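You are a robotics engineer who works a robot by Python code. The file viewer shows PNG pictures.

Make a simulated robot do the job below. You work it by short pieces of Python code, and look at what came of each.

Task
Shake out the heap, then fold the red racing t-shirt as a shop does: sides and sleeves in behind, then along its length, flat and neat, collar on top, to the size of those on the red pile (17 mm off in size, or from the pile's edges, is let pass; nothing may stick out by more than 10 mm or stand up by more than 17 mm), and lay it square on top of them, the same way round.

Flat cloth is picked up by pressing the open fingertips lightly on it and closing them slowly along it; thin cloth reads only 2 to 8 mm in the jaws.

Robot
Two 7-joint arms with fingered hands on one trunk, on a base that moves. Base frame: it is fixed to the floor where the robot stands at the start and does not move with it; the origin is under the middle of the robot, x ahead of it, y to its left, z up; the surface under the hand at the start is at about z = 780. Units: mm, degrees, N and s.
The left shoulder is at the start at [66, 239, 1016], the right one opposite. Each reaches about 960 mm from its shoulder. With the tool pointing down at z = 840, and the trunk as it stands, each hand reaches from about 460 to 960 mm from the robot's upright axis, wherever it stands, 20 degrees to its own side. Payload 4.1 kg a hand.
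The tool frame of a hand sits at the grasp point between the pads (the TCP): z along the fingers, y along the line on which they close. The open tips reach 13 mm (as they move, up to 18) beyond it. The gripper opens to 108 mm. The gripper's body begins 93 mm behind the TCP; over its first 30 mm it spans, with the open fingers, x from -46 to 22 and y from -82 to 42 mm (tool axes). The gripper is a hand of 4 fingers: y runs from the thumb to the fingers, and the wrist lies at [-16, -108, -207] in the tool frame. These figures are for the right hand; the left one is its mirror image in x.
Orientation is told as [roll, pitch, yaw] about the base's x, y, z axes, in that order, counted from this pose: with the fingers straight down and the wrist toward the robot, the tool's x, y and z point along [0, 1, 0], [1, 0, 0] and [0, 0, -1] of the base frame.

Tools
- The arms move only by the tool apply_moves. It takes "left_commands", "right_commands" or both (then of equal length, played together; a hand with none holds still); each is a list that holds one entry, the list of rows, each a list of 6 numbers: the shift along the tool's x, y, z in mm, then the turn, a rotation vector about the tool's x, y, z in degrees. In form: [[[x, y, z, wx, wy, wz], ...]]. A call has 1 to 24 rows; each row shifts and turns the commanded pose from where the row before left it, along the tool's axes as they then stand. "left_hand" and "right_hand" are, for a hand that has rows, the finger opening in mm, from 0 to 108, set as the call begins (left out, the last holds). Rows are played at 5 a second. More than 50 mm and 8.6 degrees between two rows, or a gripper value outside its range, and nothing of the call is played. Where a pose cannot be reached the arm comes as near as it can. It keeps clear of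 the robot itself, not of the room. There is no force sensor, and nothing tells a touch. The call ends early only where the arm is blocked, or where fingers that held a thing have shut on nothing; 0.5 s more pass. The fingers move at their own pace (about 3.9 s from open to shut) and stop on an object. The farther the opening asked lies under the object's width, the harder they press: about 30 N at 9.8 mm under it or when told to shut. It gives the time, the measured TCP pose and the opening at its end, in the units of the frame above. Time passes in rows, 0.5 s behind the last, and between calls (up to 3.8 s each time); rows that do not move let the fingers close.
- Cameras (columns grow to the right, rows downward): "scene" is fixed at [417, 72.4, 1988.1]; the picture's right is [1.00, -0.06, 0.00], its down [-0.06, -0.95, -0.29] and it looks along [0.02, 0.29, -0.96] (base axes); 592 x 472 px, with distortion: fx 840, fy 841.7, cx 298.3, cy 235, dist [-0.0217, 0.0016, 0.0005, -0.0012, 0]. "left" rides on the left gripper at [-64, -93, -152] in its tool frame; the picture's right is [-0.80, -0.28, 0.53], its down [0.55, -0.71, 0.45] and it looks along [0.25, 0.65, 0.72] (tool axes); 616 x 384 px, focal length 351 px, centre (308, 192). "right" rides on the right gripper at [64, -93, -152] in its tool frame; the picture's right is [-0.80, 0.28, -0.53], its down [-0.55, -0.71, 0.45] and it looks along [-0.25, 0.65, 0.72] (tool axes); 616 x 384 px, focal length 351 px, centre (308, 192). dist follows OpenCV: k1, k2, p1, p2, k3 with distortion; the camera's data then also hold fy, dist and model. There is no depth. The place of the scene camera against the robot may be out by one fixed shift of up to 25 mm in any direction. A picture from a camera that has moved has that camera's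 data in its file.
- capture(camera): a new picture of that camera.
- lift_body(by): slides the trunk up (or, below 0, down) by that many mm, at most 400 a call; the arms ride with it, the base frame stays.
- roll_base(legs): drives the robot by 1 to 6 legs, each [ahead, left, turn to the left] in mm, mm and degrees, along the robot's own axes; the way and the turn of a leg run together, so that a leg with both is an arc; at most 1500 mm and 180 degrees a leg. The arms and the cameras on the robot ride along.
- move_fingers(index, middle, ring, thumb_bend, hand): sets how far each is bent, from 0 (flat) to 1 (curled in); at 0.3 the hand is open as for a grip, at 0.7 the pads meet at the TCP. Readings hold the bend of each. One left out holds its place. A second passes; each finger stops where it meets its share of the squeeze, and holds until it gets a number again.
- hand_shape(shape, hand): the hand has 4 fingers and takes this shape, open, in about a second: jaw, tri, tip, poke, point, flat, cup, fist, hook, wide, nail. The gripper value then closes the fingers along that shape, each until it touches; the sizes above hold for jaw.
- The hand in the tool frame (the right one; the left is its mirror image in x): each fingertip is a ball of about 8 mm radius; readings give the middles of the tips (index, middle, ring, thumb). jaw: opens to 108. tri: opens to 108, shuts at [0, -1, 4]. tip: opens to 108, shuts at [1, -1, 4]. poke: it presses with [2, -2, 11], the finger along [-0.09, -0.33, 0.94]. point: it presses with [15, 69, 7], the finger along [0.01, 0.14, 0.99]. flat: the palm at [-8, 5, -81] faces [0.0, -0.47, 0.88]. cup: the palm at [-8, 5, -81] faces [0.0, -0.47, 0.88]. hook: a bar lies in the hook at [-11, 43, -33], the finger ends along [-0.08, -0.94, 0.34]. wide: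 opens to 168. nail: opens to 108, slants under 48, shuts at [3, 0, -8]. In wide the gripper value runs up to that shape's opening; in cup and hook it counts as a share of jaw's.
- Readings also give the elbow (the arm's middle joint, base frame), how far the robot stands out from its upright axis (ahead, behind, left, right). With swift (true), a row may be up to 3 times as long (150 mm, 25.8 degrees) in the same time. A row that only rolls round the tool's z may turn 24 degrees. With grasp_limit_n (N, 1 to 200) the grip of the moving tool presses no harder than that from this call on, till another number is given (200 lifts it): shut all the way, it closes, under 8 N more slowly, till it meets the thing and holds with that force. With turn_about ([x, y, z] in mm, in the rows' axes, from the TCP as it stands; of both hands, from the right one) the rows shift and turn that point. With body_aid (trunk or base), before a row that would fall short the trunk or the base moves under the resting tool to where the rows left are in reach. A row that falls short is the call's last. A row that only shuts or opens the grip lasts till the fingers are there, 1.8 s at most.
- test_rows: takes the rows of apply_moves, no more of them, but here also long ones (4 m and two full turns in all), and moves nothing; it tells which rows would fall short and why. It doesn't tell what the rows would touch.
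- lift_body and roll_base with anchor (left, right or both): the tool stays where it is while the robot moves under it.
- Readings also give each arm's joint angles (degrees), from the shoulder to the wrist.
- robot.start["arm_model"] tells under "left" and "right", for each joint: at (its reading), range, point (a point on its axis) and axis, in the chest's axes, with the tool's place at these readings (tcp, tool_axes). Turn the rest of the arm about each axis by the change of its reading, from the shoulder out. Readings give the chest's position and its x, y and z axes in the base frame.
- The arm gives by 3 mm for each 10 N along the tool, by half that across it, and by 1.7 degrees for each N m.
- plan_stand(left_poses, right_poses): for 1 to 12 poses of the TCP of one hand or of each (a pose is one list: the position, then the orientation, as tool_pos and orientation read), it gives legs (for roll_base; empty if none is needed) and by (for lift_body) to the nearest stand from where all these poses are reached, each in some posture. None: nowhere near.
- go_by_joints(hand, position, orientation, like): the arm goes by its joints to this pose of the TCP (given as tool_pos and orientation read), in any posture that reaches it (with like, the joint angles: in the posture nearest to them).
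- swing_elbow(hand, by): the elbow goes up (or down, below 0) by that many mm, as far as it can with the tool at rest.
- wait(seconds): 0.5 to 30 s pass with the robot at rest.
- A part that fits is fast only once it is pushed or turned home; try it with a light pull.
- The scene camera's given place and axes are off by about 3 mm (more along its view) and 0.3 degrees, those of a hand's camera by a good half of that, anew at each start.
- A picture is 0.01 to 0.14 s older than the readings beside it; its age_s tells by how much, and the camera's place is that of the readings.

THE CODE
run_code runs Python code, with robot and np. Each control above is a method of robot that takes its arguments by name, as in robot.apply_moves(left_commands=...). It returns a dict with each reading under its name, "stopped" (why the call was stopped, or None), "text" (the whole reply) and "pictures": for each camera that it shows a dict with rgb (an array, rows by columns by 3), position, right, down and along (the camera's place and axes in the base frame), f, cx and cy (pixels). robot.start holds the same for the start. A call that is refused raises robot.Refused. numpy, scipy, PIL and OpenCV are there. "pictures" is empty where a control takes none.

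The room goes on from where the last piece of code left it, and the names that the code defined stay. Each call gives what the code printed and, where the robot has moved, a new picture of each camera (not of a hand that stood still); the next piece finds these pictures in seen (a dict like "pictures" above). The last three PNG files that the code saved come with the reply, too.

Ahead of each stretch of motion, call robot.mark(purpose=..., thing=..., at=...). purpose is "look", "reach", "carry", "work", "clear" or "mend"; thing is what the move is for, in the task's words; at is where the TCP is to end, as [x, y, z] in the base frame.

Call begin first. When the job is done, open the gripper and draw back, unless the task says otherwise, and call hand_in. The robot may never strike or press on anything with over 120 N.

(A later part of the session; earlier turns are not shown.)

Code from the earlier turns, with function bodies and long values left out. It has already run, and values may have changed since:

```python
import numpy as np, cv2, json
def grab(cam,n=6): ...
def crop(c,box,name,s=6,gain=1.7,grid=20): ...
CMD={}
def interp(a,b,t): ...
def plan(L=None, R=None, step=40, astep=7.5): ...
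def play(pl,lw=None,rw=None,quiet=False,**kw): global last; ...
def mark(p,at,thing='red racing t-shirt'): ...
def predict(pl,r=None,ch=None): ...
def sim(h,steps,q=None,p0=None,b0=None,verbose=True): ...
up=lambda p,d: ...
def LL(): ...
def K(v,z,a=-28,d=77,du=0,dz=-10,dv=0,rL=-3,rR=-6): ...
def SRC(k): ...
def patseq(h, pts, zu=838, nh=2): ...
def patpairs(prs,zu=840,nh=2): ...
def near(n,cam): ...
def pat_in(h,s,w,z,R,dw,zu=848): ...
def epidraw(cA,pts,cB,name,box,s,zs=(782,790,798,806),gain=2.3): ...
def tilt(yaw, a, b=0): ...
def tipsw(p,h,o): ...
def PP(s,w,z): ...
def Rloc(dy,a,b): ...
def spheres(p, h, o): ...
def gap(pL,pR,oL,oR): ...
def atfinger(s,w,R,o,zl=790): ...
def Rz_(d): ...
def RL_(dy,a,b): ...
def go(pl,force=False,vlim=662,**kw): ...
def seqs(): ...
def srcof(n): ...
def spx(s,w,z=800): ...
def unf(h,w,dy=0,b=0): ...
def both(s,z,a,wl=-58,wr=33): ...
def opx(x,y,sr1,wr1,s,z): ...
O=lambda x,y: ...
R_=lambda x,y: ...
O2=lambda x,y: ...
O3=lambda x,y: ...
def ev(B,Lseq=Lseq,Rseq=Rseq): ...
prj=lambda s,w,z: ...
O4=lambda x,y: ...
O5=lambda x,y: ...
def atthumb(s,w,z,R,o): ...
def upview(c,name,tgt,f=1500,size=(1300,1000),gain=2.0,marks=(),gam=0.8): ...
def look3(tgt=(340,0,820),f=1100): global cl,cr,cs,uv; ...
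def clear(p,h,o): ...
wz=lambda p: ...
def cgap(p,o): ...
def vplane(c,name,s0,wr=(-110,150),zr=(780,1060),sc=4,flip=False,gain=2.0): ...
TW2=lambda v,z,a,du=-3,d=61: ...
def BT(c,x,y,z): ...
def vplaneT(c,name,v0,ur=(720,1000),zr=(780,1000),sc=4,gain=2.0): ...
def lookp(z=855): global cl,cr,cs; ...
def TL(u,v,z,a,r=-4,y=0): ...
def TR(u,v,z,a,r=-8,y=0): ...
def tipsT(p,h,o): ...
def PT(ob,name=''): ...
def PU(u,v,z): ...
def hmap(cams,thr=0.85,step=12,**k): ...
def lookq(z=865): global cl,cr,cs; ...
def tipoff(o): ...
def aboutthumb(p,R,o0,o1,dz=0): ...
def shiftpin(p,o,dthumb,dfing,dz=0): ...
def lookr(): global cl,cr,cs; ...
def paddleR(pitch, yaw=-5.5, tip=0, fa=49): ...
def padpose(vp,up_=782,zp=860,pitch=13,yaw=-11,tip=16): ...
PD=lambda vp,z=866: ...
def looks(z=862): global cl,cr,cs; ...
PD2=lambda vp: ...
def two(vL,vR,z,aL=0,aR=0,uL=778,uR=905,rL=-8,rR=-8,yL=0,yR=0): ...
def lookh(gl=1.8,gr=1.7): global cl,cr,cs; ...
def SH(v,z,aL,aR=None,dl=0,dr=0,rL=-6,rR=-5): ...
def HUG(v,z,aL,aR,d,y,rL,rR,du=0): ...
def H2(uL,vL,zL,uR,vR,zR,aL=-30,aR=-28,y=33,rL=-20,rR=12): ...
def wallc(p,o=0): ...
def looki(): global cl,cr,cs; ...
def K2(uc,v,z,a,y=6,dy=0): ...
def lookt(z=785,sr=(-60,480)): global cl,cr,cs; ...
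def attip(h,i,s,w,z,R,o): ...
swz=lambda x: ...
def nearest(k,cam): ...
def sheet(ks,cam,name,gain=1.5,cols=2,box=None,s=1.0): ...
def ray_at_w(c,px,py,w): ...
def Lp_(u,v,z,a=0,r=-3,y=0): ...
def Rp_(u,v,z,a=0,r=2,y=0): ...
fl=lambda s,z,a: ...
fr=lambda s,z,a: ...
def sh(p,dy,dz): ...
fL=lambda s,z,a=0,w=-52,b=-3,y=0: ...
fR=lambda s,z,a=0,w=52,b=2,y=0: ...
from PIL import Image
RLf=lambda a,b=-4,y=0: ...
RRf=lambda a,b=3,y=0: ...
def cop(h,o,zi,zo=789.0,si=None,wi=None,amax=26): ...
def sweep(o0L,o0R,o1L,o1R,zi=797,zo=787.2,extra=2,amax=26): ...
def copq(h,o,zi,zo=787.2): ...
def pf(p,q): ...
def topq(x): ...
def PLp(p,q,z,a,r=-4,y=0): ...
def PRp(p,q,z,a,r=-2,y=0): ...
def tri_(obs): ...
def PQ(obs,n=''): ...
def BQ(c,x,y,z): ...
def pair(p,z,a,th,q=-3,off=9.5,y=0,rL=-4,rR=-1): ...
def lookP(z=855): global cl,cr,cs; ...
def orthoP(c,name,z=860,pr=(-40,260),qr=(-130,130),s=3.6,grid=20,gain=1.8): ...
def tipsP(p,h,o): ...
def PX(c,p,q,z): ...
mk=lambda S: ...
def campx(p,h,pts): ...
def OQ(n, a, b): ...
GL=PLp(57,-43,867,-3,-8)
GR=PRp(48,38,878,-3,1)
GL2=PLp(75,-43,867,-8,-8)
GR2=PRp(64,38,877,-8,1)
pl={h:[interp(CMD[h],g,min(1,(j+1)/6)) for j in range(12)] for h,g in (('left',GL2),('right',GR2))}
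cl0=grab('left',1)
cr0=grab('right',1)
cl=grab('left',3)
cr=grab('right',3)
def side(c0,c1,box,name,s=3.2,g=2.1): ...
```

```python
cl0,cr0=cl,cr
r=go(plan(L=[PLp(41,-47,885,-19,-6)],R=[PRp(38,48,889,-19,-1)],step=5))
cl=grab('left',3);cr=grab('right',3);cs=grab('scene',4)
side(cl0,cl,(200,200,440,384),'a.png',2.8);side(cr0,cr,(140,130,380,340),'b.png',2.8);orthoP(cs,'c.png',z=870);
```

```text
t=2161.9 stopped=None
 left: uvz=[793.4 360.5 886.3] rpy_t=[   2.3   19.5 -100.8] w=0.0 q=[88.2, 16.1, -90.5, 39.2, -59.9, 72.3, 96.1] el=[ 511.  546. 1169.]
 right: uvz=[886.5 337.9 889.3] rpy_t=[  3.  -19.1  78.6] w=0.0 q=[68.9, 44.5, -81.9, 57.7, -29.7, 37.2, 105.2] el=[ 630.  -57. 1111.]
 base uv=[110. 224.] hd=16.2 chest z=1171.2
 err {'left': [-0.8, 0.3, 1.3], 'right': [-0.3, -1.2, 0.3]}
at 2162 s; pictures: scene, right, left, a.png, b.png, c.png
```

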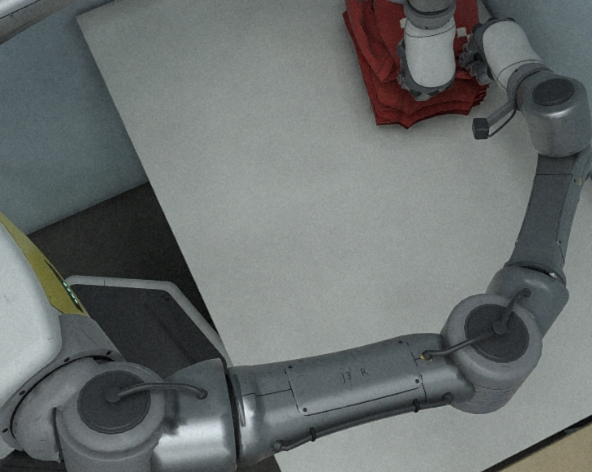

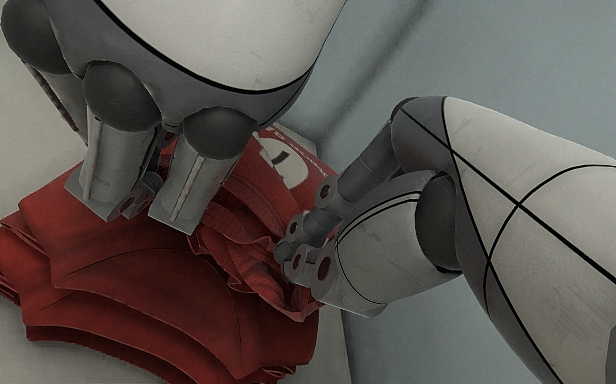

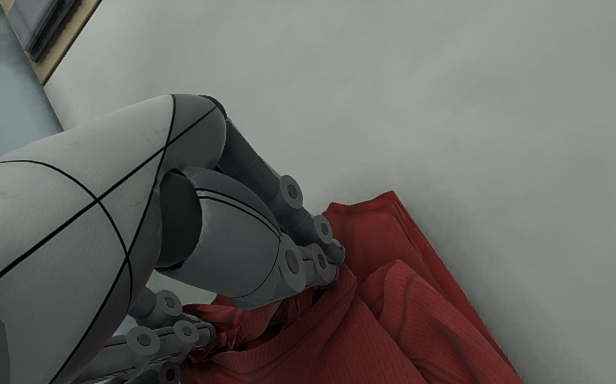

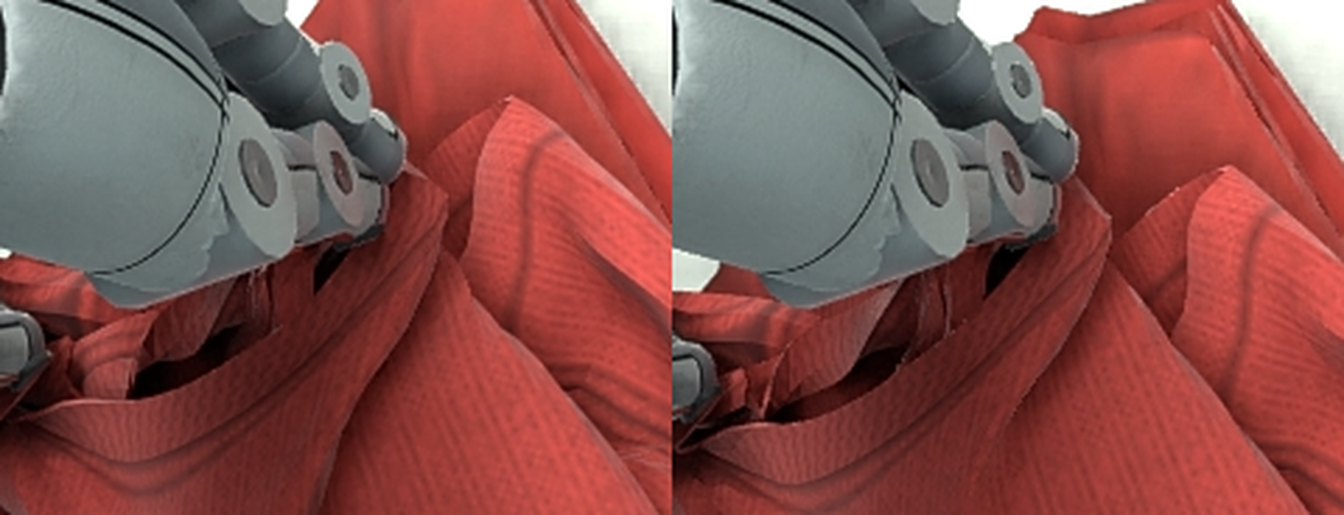

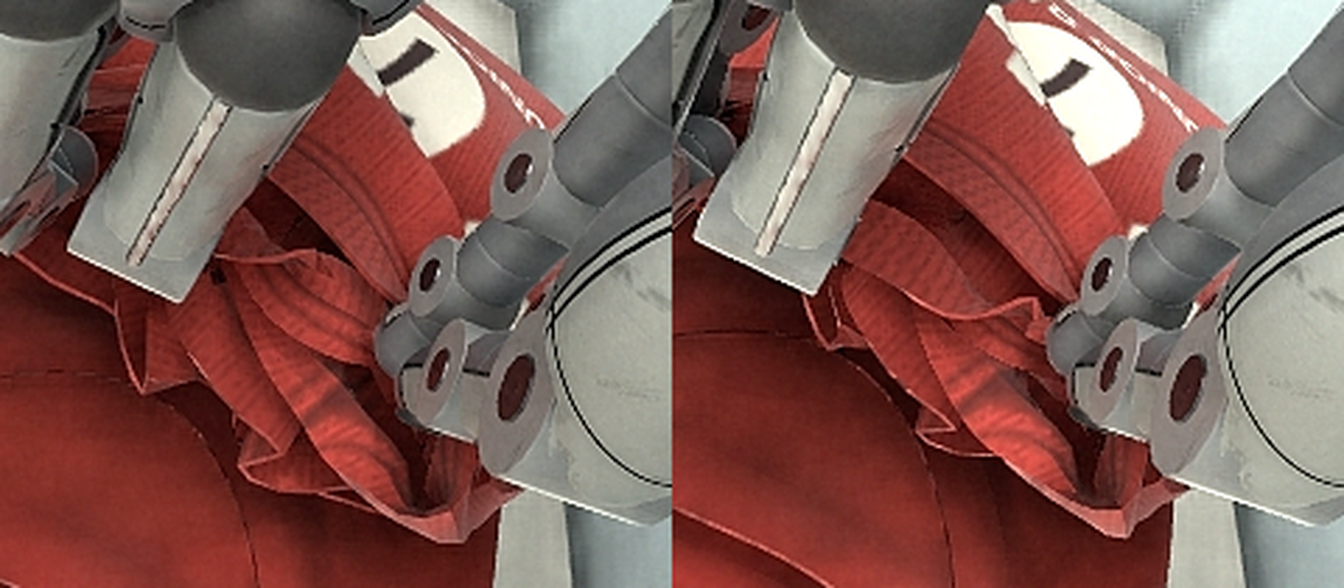

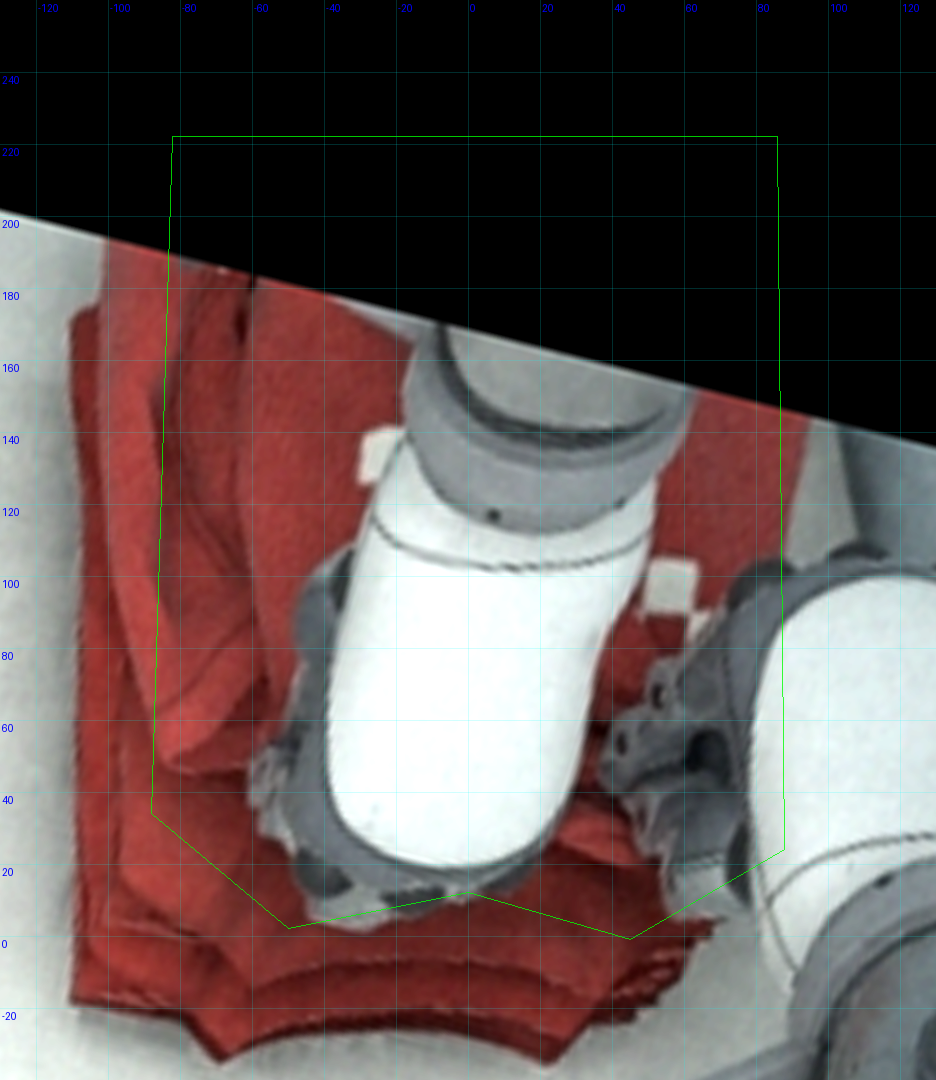

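```python
Lw=[PLp(30,-58,892,-22,-6),PLp(16,-66,888,-24,-6),PLp(10,-64,876,-26,-6)]
Rw=[PRp(44,38,898,-17,-1),PRp(47,28,896,-15,0),PRp(46,29,886,-13,0)]
pl=plan(L=Lw,R=Rw,step=[6,5,4]);g=min(gap(a,b,0,0)[0] for a,b in zip(pl['left'],pl['right']));print(g);predict(pl)
if g>12:
    r=go(pl)
    cl=grab('left',3);cr=grab('right',3);cs=grab('scene',4)
    crop(cl,(130,160,480,384),'a.png',s=3.6,gain=2.2);crop(cr,(100,100,420,360),'b.png',s=3.6,gain=2.0);orthoP(cs,'c.png',z=870)
```

```text
2
left q [ 91.  13. -94.  44. -64.  71. 105.] elbow [ 519.  522. 1177.] vmax 542.0 zmin 1170.0 err 0.0
right q [ 74.  43. -89.  59. -34.  36. 114.] elbow [ 642.  -42. 1134.] vmax -42.0 zmin 1113.0 err 0.0
at 2162 s; pictures: none, as the robot has not moved
```

```python
for aL,aR,rL_,rR_ in [(-15,-22,-8,2),(-12,-25,-10,3),(-18,-25,-10,4),(-10,-20,-8,3)]:
    Lw=[PLp(30,-58,892,aL,rL_),PLp(16,-66,888,aL,rL_),PLp(10,-64,876,aL,rL_)]
    Rw=[PRp(43,39,898,aR,rR_),PRp(45,30,896,aR,rR_),PRp(44,31,886,aR,rR_)]
    pl=plan(L=Lw,R=Rw,step=[6,5,4]);print(aL,aR,rL_,rR_,min(gap(a,b,0,0) for a,b in zip(pl['left'],pl['right'])),[sim(h,[(p,None) for p in Wp],verbose=False)[1][-1] for h,Wp in (('left',Lw),('right',Rw))])
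```

```text
-15 -22 -8 2 (29, 28, 33) [(np.float64(0.0003558151039028951), np.float64(561.391383567651), np.float64(40.604314053783014)), (np.float64(0.0003689263194566985), np.float64(-51.27842766344659), np.float64(54.694362062820495))]
-12 -25 -10 3 (36, 28, 27) [(np.float64(0.0003048282292866516), np.float64(577.7741602816758), np.float64(42.84321394587214)), (np.float64(0.00038604215805509344), np.float64(-52.63859756102608), np.float64(53.806199001524384))]
-18 -25 -10 4 (31, 28, 33) [(np.float64(0.0003291076299621816), np.float64(559.7939486632744), np.float64(40.74235606367884)), (np.float64(0.00039104093519418565), np.float64(-49.72653206314818), np.float64(52.77665227672388))]
-10 -20 -8 3 (35, 28, 27) [(np.float64(0.00033703046384175986), np.float64(575.3648855652419), np.float64(42.204937228183724)), (np.float64(0.000361861903547822), np.float64(-45.034814807793765), np.float64(53.48670139618514))]
at 2162 s; pictures: none, as the robot has not moved
```

```python
aL,aR,rL_,rR_=-16,-21,-7,1
Lw=[PLp(30,-58,892,aL,rL_),PLp(16,-66,888,aL,rL_),PLp(10,-64,876,aL,rL_)]
Rw=[PRp(43,39,898,aR,rR_),PRp(45,30,896,aR,rR_),PRp(44,31,886,aR,rR_)]
pl=plan(L=Lw,R=Rw,step=[6,5,4]);print(min(gap(a,b,0,0) for a,b in zip(pl['left'],pl['right'])))
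r=go(pl)
cl=grab('left',3);cr=grab('right',3);cs=grab('scene',4)
crop(cl,(130,160,480,384),'a.png',s=3.6,gain=2.2);crop(cr,(100,100,420,360),'b.png',s=3.6,gain=2.0);orthoP(cs,'c.png',z=870);
```

```text
(24, 28, 33)
t=2164.9 stopped=None
 left: uvz=[771.2 334.  877.1] rpy_t=[   4.    16.8 -100.2] w=0.0 q=[87.1, 18.8, -89.6, 49.2, -61.3, 66.5, 101.4] el=[ 506.  564. 1166.]
 right: uvz=[871.2 347.4 886.2] rpy_t=[  5.2 -20.3  78. ] w=0.0 q=[67.7, 44.6, -81.1, 60.2, -29.1, 36.0, 106.0] el=[ 628.  -61. 1104.]
 base uv=[110. 224.] hd=16.2 chest z=1171.2
 err {'left': [-0.4, 1.0, 1.1], 'right': [-0.2, -0.9, 0.2]}
at 2171 s; pictures: scene, right, left, a.png, b.png, c.png
```

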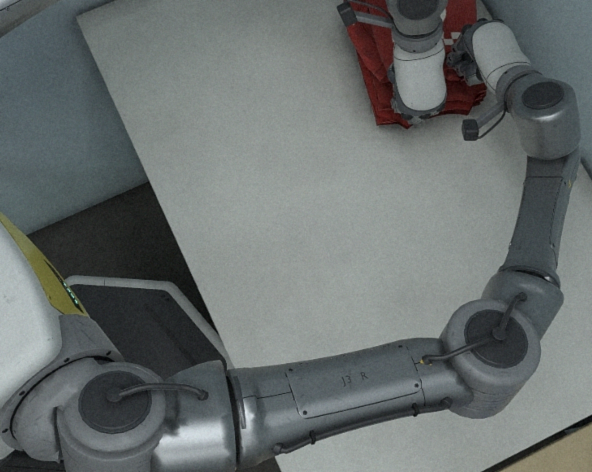

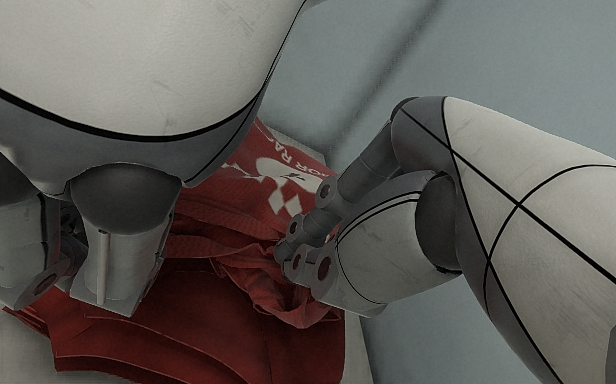

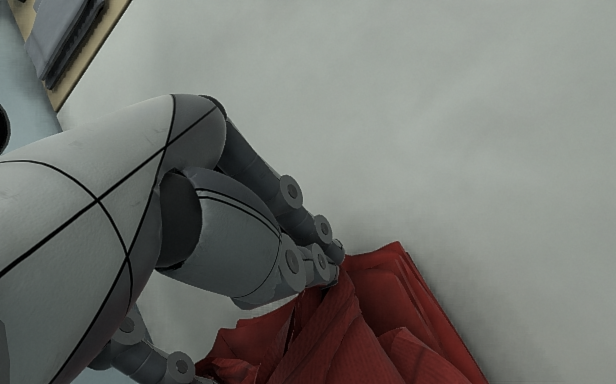

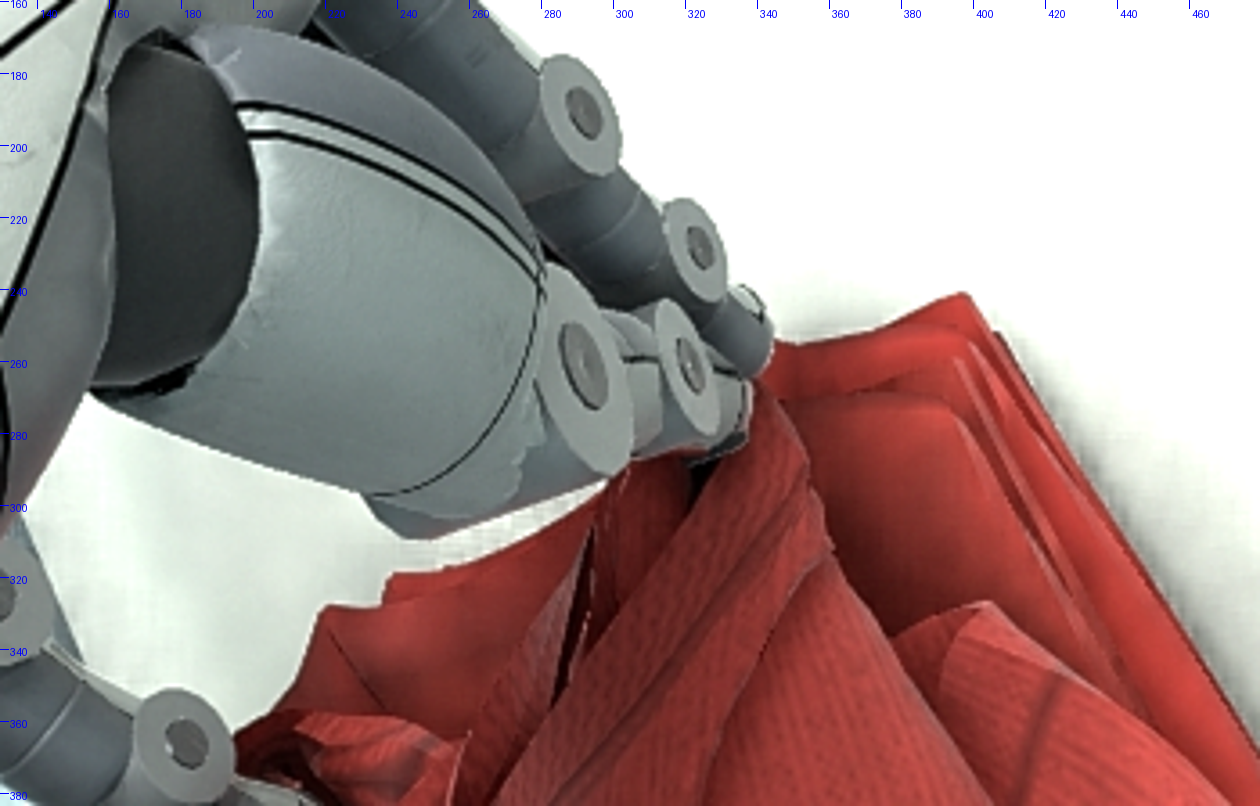

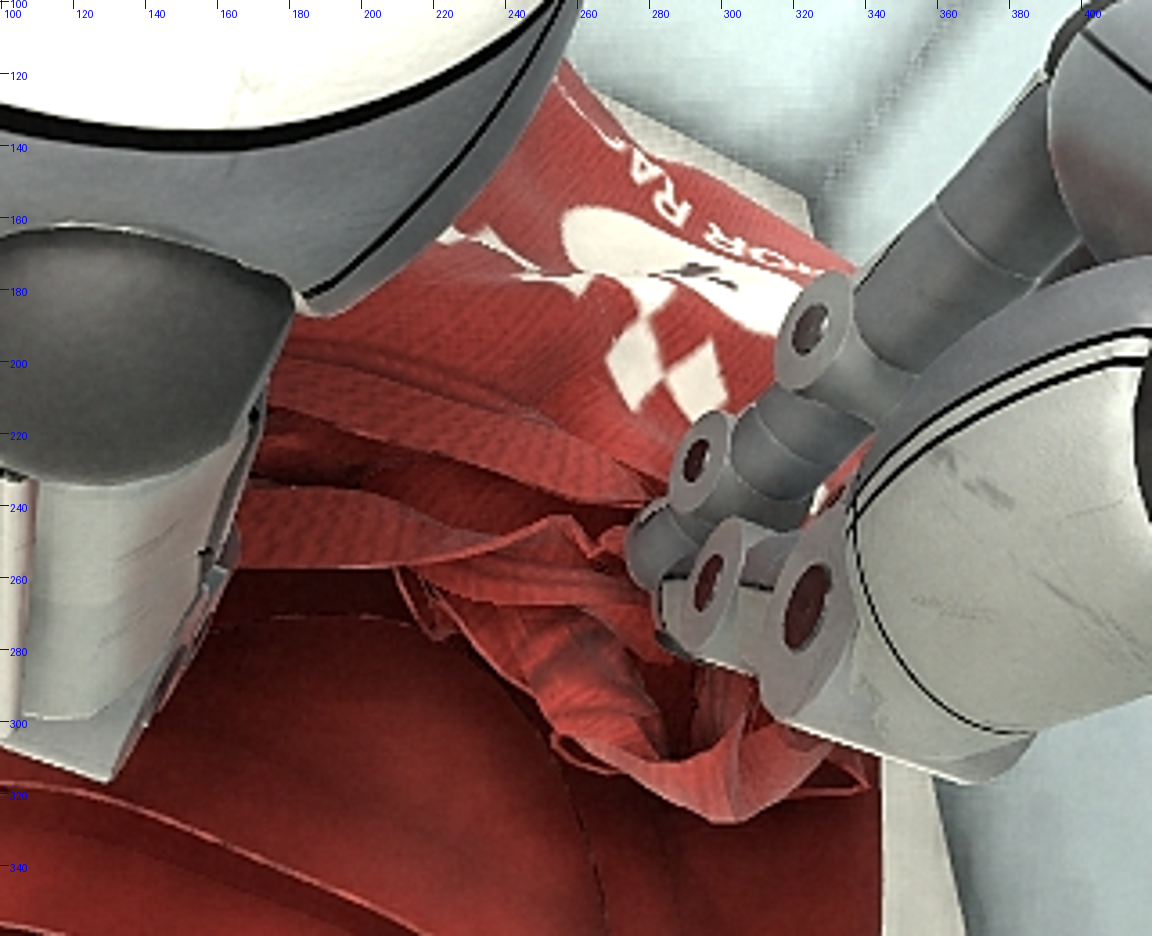

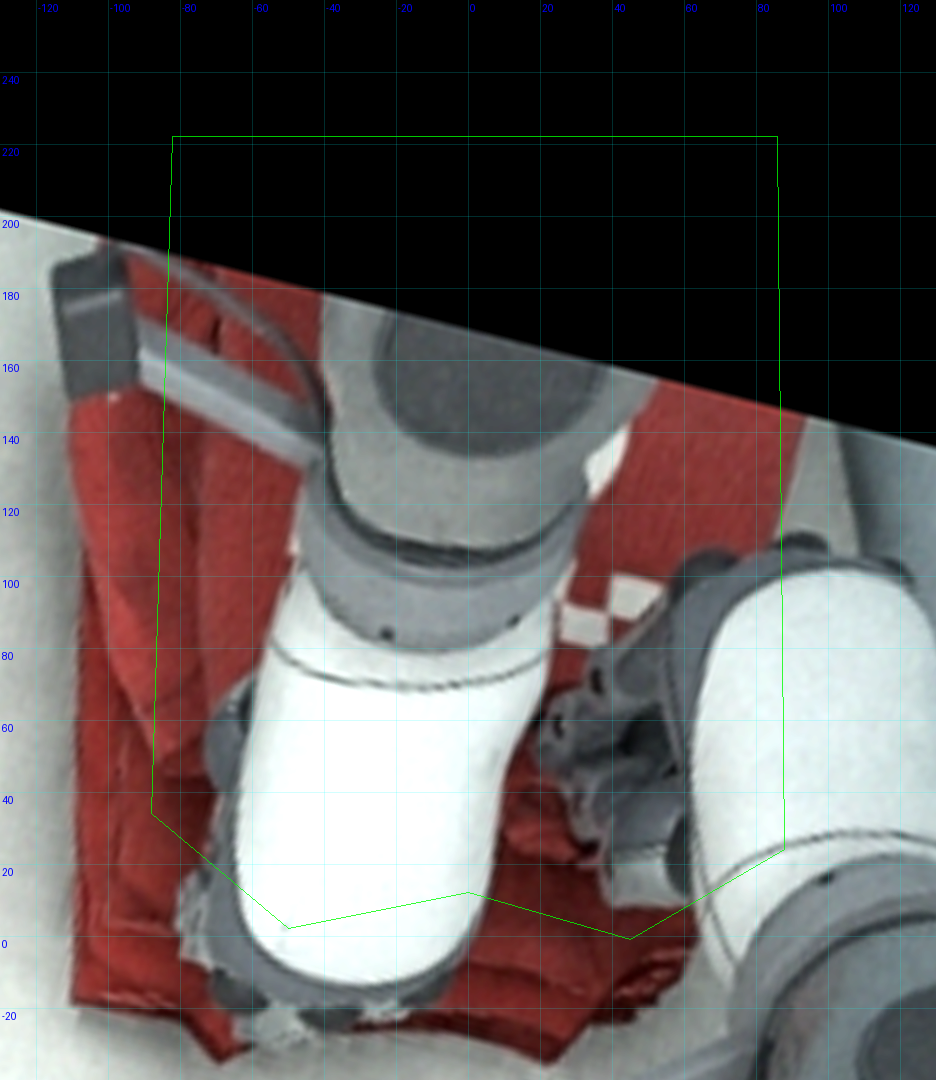

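```python
Lw=[PLp(15,-50,872,-16,-7),PLp(16,-46,864,-15,-7)];Rw=[PRp(46,42,883,-19,1),PRp(47,46,876,-17,1)]
r=go(plan(L=Lw,R=Rw,step=4),quiet=True)
Lw=[];Rw=[]
for i in range(10):
    o=max(0,min(40,5.5*i));f=min(1,(i+1)/7)
    Lw.append(PLp(16-o/2,-46,864+5*f,-15+13*f,-7));Rw.append(PRp(47-o/2,46,876+5*f,-17+14*f,1))
print(tipsP(Lw[-1],'left',40),tipsP(Rw[-1],'right',40),min(gap(a,b,40,40)[0] for a,b in zip(Lw,Rw)))
mark('clear',Rw[-1],thing='red racing t-shirt')
r=go({'left':Lw,'right':Rw},lw=40,rw=40,quiet=True)
Lw=[PLp(-4,-47,895,-4,-6),PLp(20,-70,940,-16,-3),PLp(120,-160,985,-42,0)];Rw=[PRp(27,46,905,-3,0),PRp(12,52,945,0,-3),PRp(-35,80,985,6,-8)]
pl=plan(L=Lw,R=Rw,step=[9,14,22],astep=4);predict(pl);print(min(gap(a,b,40,40)[0] for a,b in zip(pl['left'],pl['right'])))
r=go(pl)
cl=grab('left',4);cr=grab('right',4);cs=grab('scene',6)
crop(cr,(60,0,360,260),'a.png',s=4.2,gain=2.1,grid=10);orthoP(cr,'b.png',z=865);orthoP(cs,'c.png',z=865);
```

```text
[[-31, -54, 862], [-32, -36, 865], [-32, -18, 871], [24, -44, 868]] [[55, 37, 879], [55, 56, 878], [55, 74, 882], [-1, 48, 877]] 23
left q [101.  31. -98.  66. -68.  84. 116.] elbow [ 487.  608. 1278.] vmax 608.0 zmin 1130.0 err 0.0
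right q [  93.   51. -103.   62.  -46.   45.  126.] elbow [ 637.  -57. 1257.] vmax -19.0 zmin 1166.0 err 0.0
20
t=2183.8 stopped=None
 left: uvz=[697.6 461.7 986. ] rpy_t=[  -9.9   40.9 -104.9] w=39.2 q=[101.9, 31.2, -99.3, 66.8, -66.9, 83.7, 115.6] el=[ 482.  610. 1285.]
 right: uvz=[904.3 260.9 985.4] rpy_t=[-8.7  4.5 78.6] w=41.0 q=[93.1, 52.1, -102.8, 62.3, -46.4, 45.2, 126.7] el=[ 631.  -59. 1261.]
 base uv=[110. 224.] hd=16.2 chest z=1170.9
 err {'left': [-0.8, 2.4, 1.0], 'right': [-0.1, -0.4, 0.4]}
at 2184 s; pictures: scene, right, left, a.png, b.png, c.png
```

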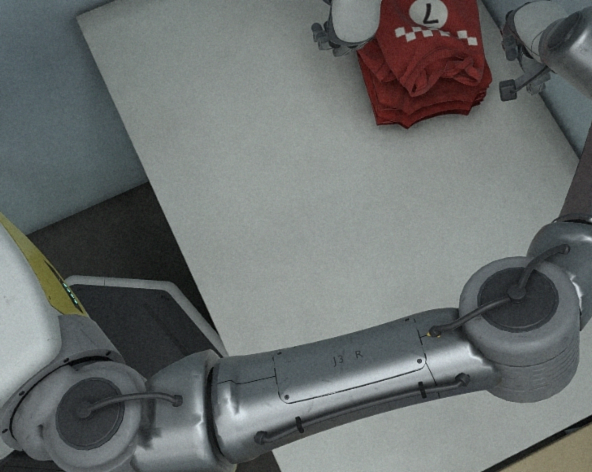

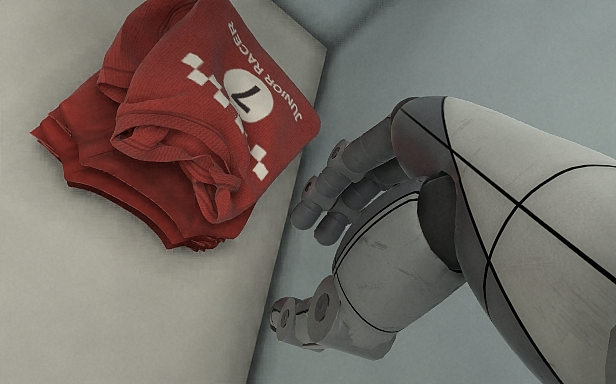

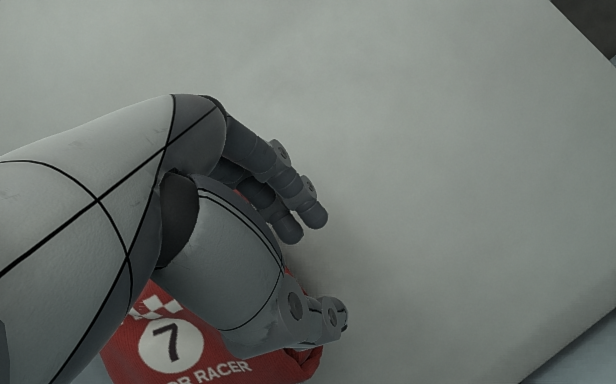

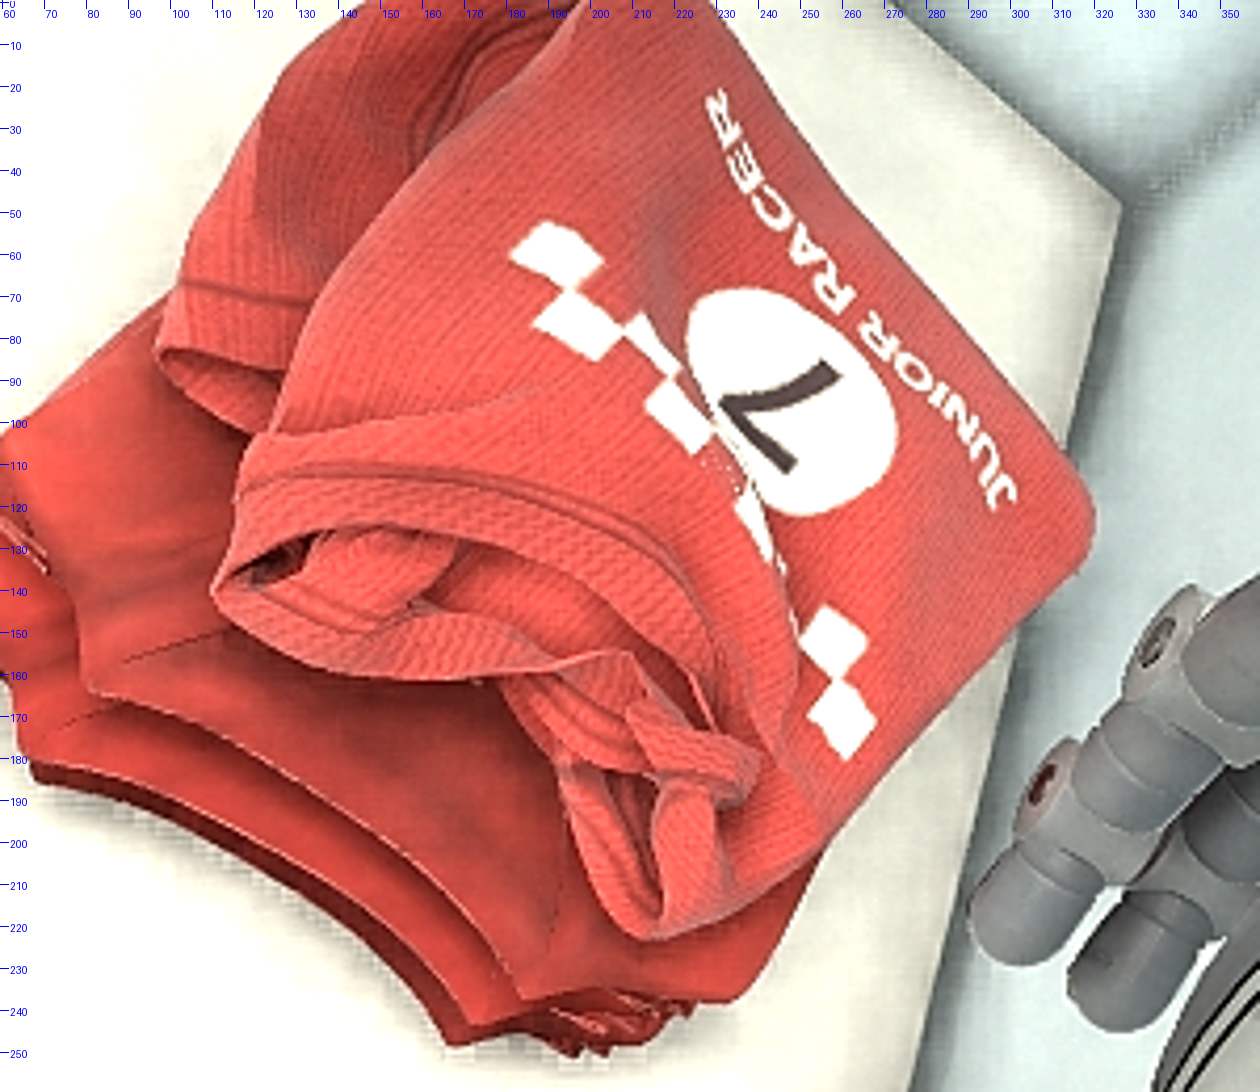

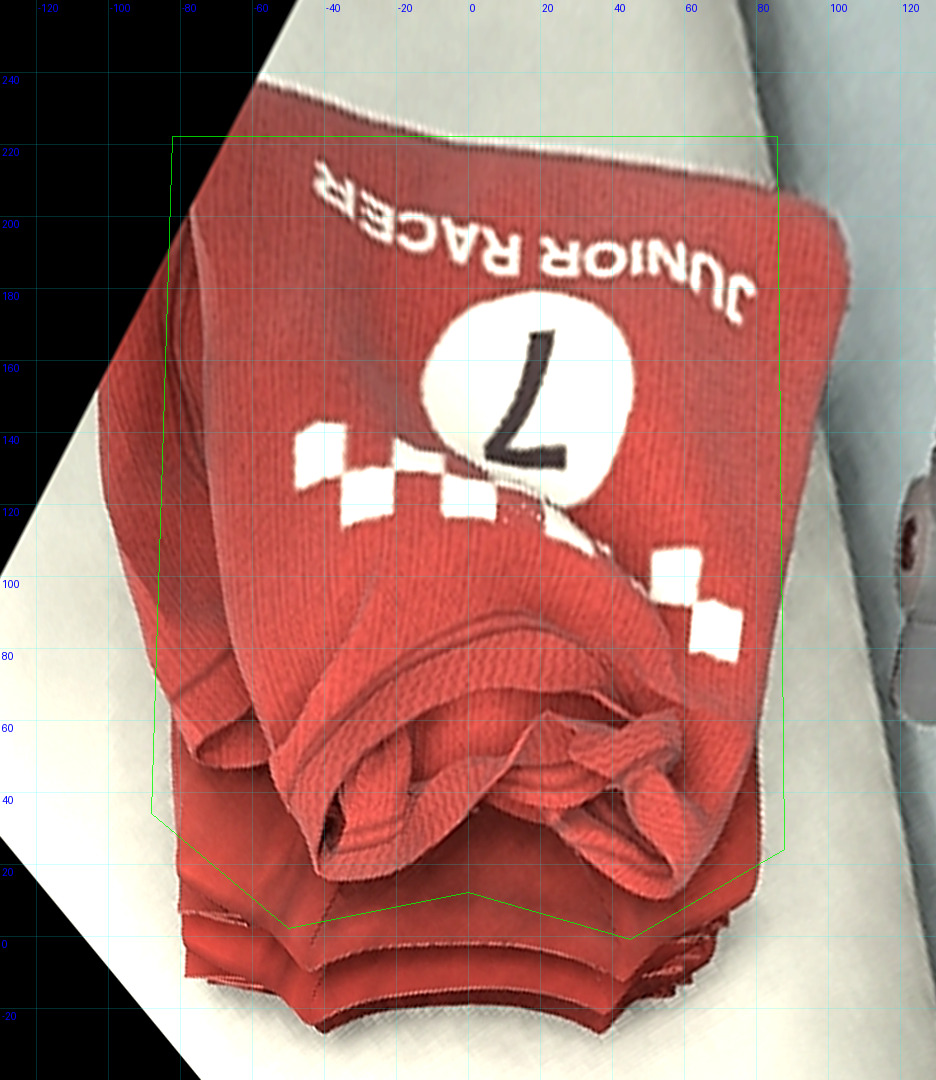

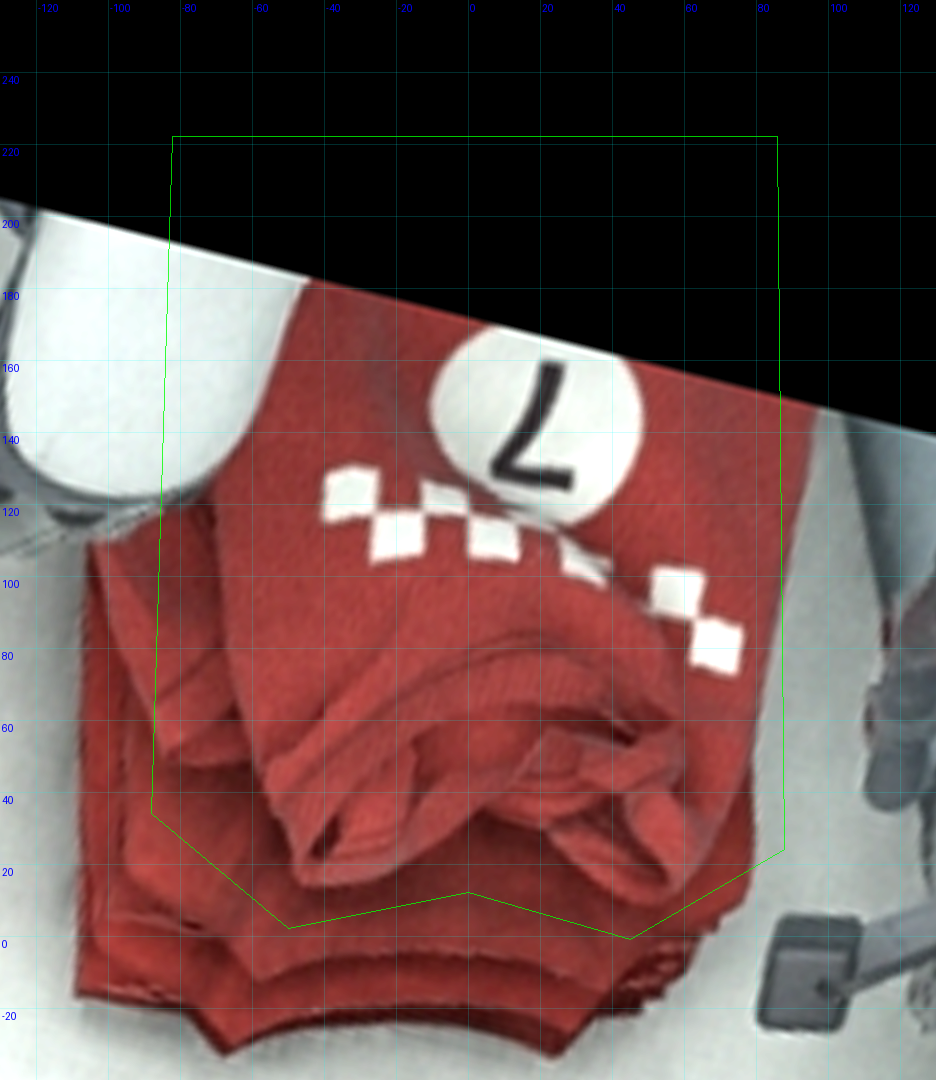

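```python
OQ('near tip',(17,-41),(16,-45));OQ('near sh',(50,-54),(44,-55));OQ('far corner',(12,56),(11,56));OQ('far tip',(53,28),(47,32));OQ('kink',(62,56),(57,56));OQ('back peak',(62,22),(57,24));OQ('neck mid',(70,8),(64,12))
OQ('sq1',(133,-41),(122,-33));OQ('sq2',(122,-28),(111,-20));OQ('sq4',(122,0),(110,7));OQ('sq8',(100,58),(95,58));OQ('sq9',(85,69),(80,69));OQ('7 bar',(132,26),(126,28));OQ('7 foot',(167,20),(159,23));OQ('hem near',(52,-77),(50,-84))
PQ([(cr,297,119),(cl,131,400)],'J?') if False else None
PQ([(cr,230,24),(cl,245,367)],'R of racer');PQ([(cr,256,88),(cl,173,362)],'7 foot')
orthoP(cl,'a.png',z=868);crop(cl,(80,230,360,384),'b.png',s=4.5,gain=2.2,grid=10)
```

```text
near tip [20.6, -42.1, 856.7] [[-0.5, 0.4], [0.3, -0.6]]
near sh [45.5, -54.1, 867.9] [[-2.8, 1.5], [0.5, -2.0]]
far corner [8.6, 54.3, 871.8] [[-0.1, 0.1], [0.4, -0.5]]
far tip [35.1, 24.0, 892.5] [[-0.6, 0.2], [0.6, -0.8]]
kink [49.4, 51.0, 883.1] [[-0.9, -0.0], [0.7, -0.8]]
back peak [49.9, 19.6, 882.2] [[-0.8, 0.2], [0.6, -0.9]]
neck mid [54.7, 6.4, 886.2] [[-0.6, 0.2], [0.6, -0.8]]
sq1 [110.3, -38.4, 888.8] [[-0.6, 0.1], [0.6, -0.8]]
sq2 [98.3, -26.3, 891.1] [[-0.6, 0.1], [0.6, -0.8]]
sq4 [95.3, -1.1, 894.6] [[-0.4, 0.0], [0.6, -0.7]]
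sq8 [88.8, 54.3, 878.6] [[-0.4, -0.1], [0.6, -0.6]]
sq9 [72.4, 64.0, 881.5] [[-0.3, -0.1], [0.5, -0.5]]
7 bar [119.0, 24.2, 878.9] [[-0.1, 0.0], [0.4, -0.4]]
7 foot [150.5, 18.5, 880.7] [[0.2, 0.0], [0.3, -0.3]]
hem near [57.4, -80.2, 853.6] [[-1.8, 1.0], [0.4, -1.3]]
R of racer [187.0, -38.9, 883.3] [[-0.6, 0.1], [-0.3, 0.8]]
7 foot [152.6, 18.9, 877.5] [[0.6, -0.1], [0.3, -0.6]]
at 2184 s; pictures: a.png, b.png
```

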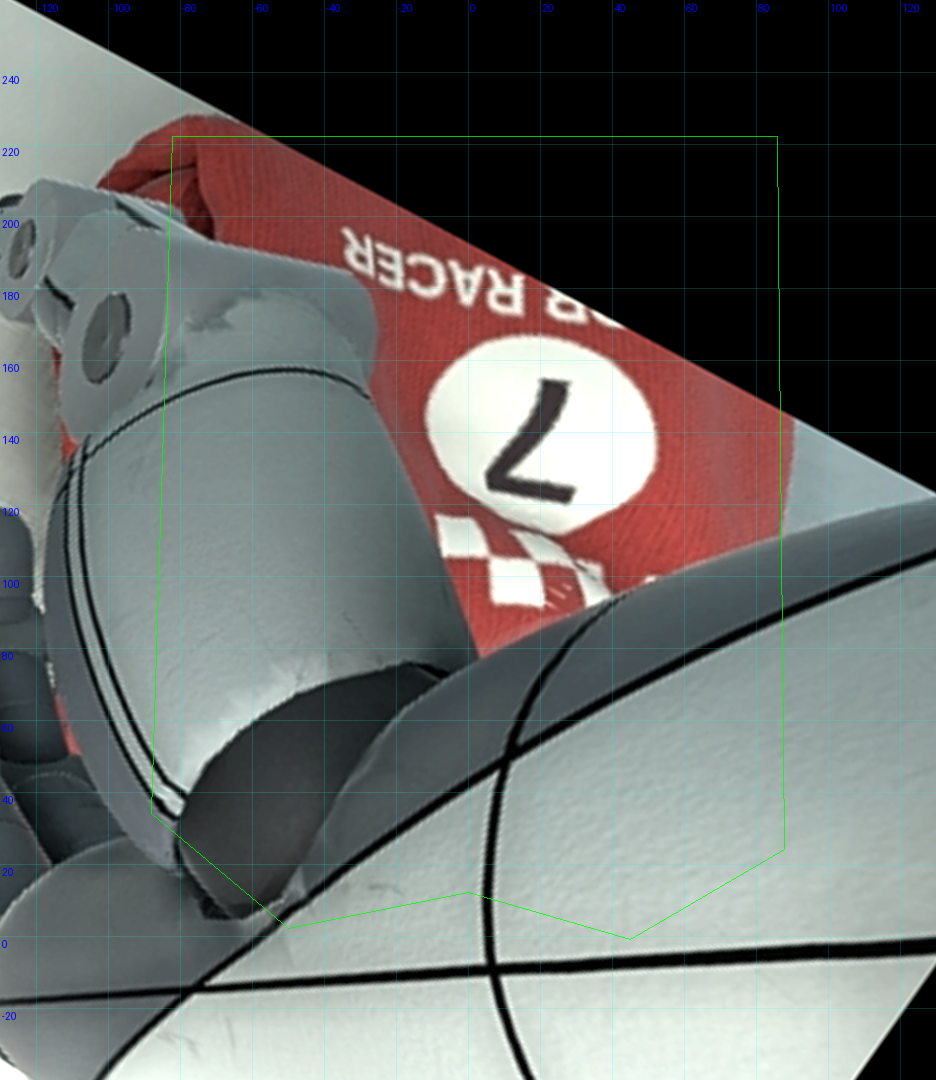

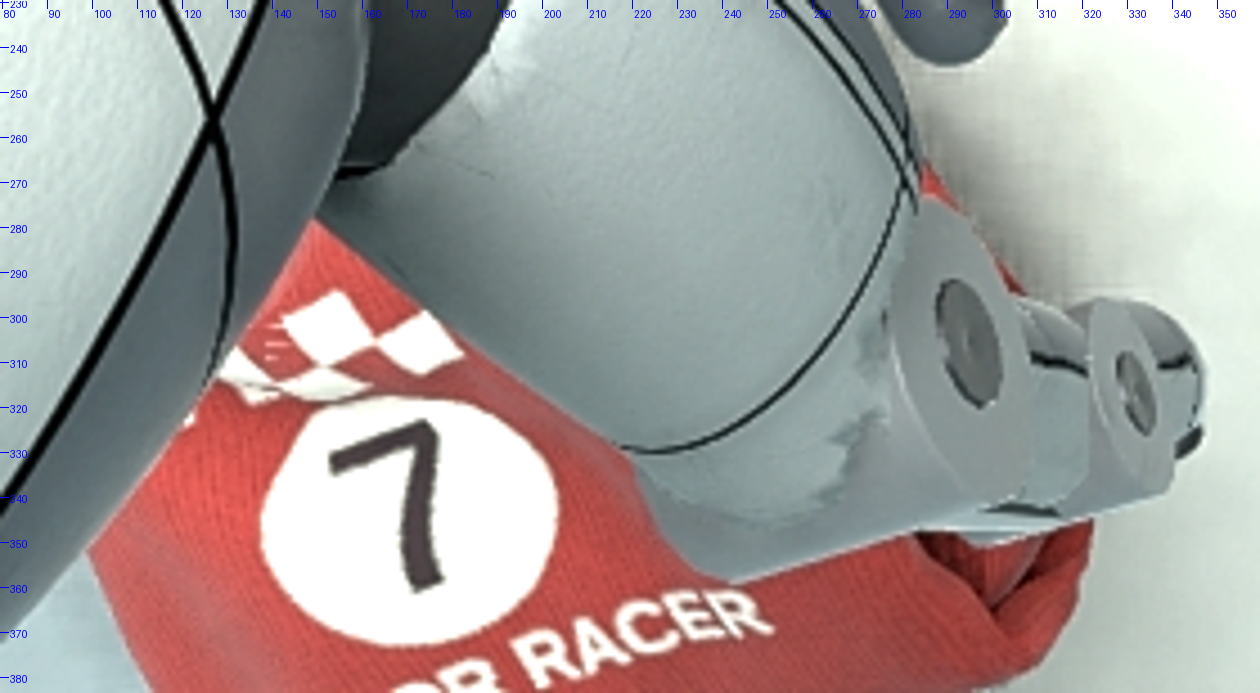

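```python
import inspect
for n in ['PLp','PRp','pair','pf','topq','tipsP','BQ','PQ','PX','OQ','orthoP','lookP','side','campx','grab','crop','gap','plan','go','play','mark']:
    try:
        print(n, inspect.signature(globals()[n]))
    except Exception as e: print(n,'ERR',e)
cs=grab('scene',3); cr=grab('right',3); cl=grab('left',3)
print(type(cs), cs.keys() if hasattr(cs,'keys') else '')
from PIL import Image
Image.fromarray(np.clip(cr['rgb'],0,255).astype(np.uint8)).resize((1232,768),Image.LANCZOS).save('/tmp/r.png')
Image.fromarray(np.clip(cl['rgb'],0,255).astype(np.uint8)).resize((1232,768),Image.LANCZOS).save('/tmp/l.png')
Image.fromarray(np.clip(cs['rgb'],0,255).astype(np.uint8)).resize((1184,944),Image.LANCZOS).save('/tmp/s.png')
```

```text
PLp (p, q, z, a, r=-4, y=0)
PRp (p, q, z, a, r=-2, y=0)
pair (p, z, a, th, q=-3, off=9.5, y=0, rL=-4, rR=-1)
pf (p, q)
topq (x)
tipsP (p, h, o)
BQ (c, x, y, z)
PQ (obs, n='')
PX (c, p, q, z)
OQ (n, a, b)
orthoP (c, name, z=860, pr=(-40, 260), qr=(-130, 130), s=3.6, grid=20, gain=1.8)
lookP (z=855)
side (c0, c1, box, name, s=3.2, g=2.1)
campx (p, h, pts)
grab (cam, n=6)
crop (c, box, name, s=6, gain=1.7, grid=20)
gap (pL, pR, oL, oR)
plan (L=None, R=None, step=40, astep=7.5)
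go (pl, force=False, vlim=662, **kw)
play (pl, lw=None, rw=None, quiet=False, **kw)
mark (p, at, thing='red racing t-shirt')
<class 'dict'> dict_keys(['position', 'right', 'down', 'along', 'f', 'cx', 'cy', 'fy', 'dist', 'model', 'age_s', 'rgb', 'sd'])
at 2184 s; pictures: r.png, l.png, s.png
```

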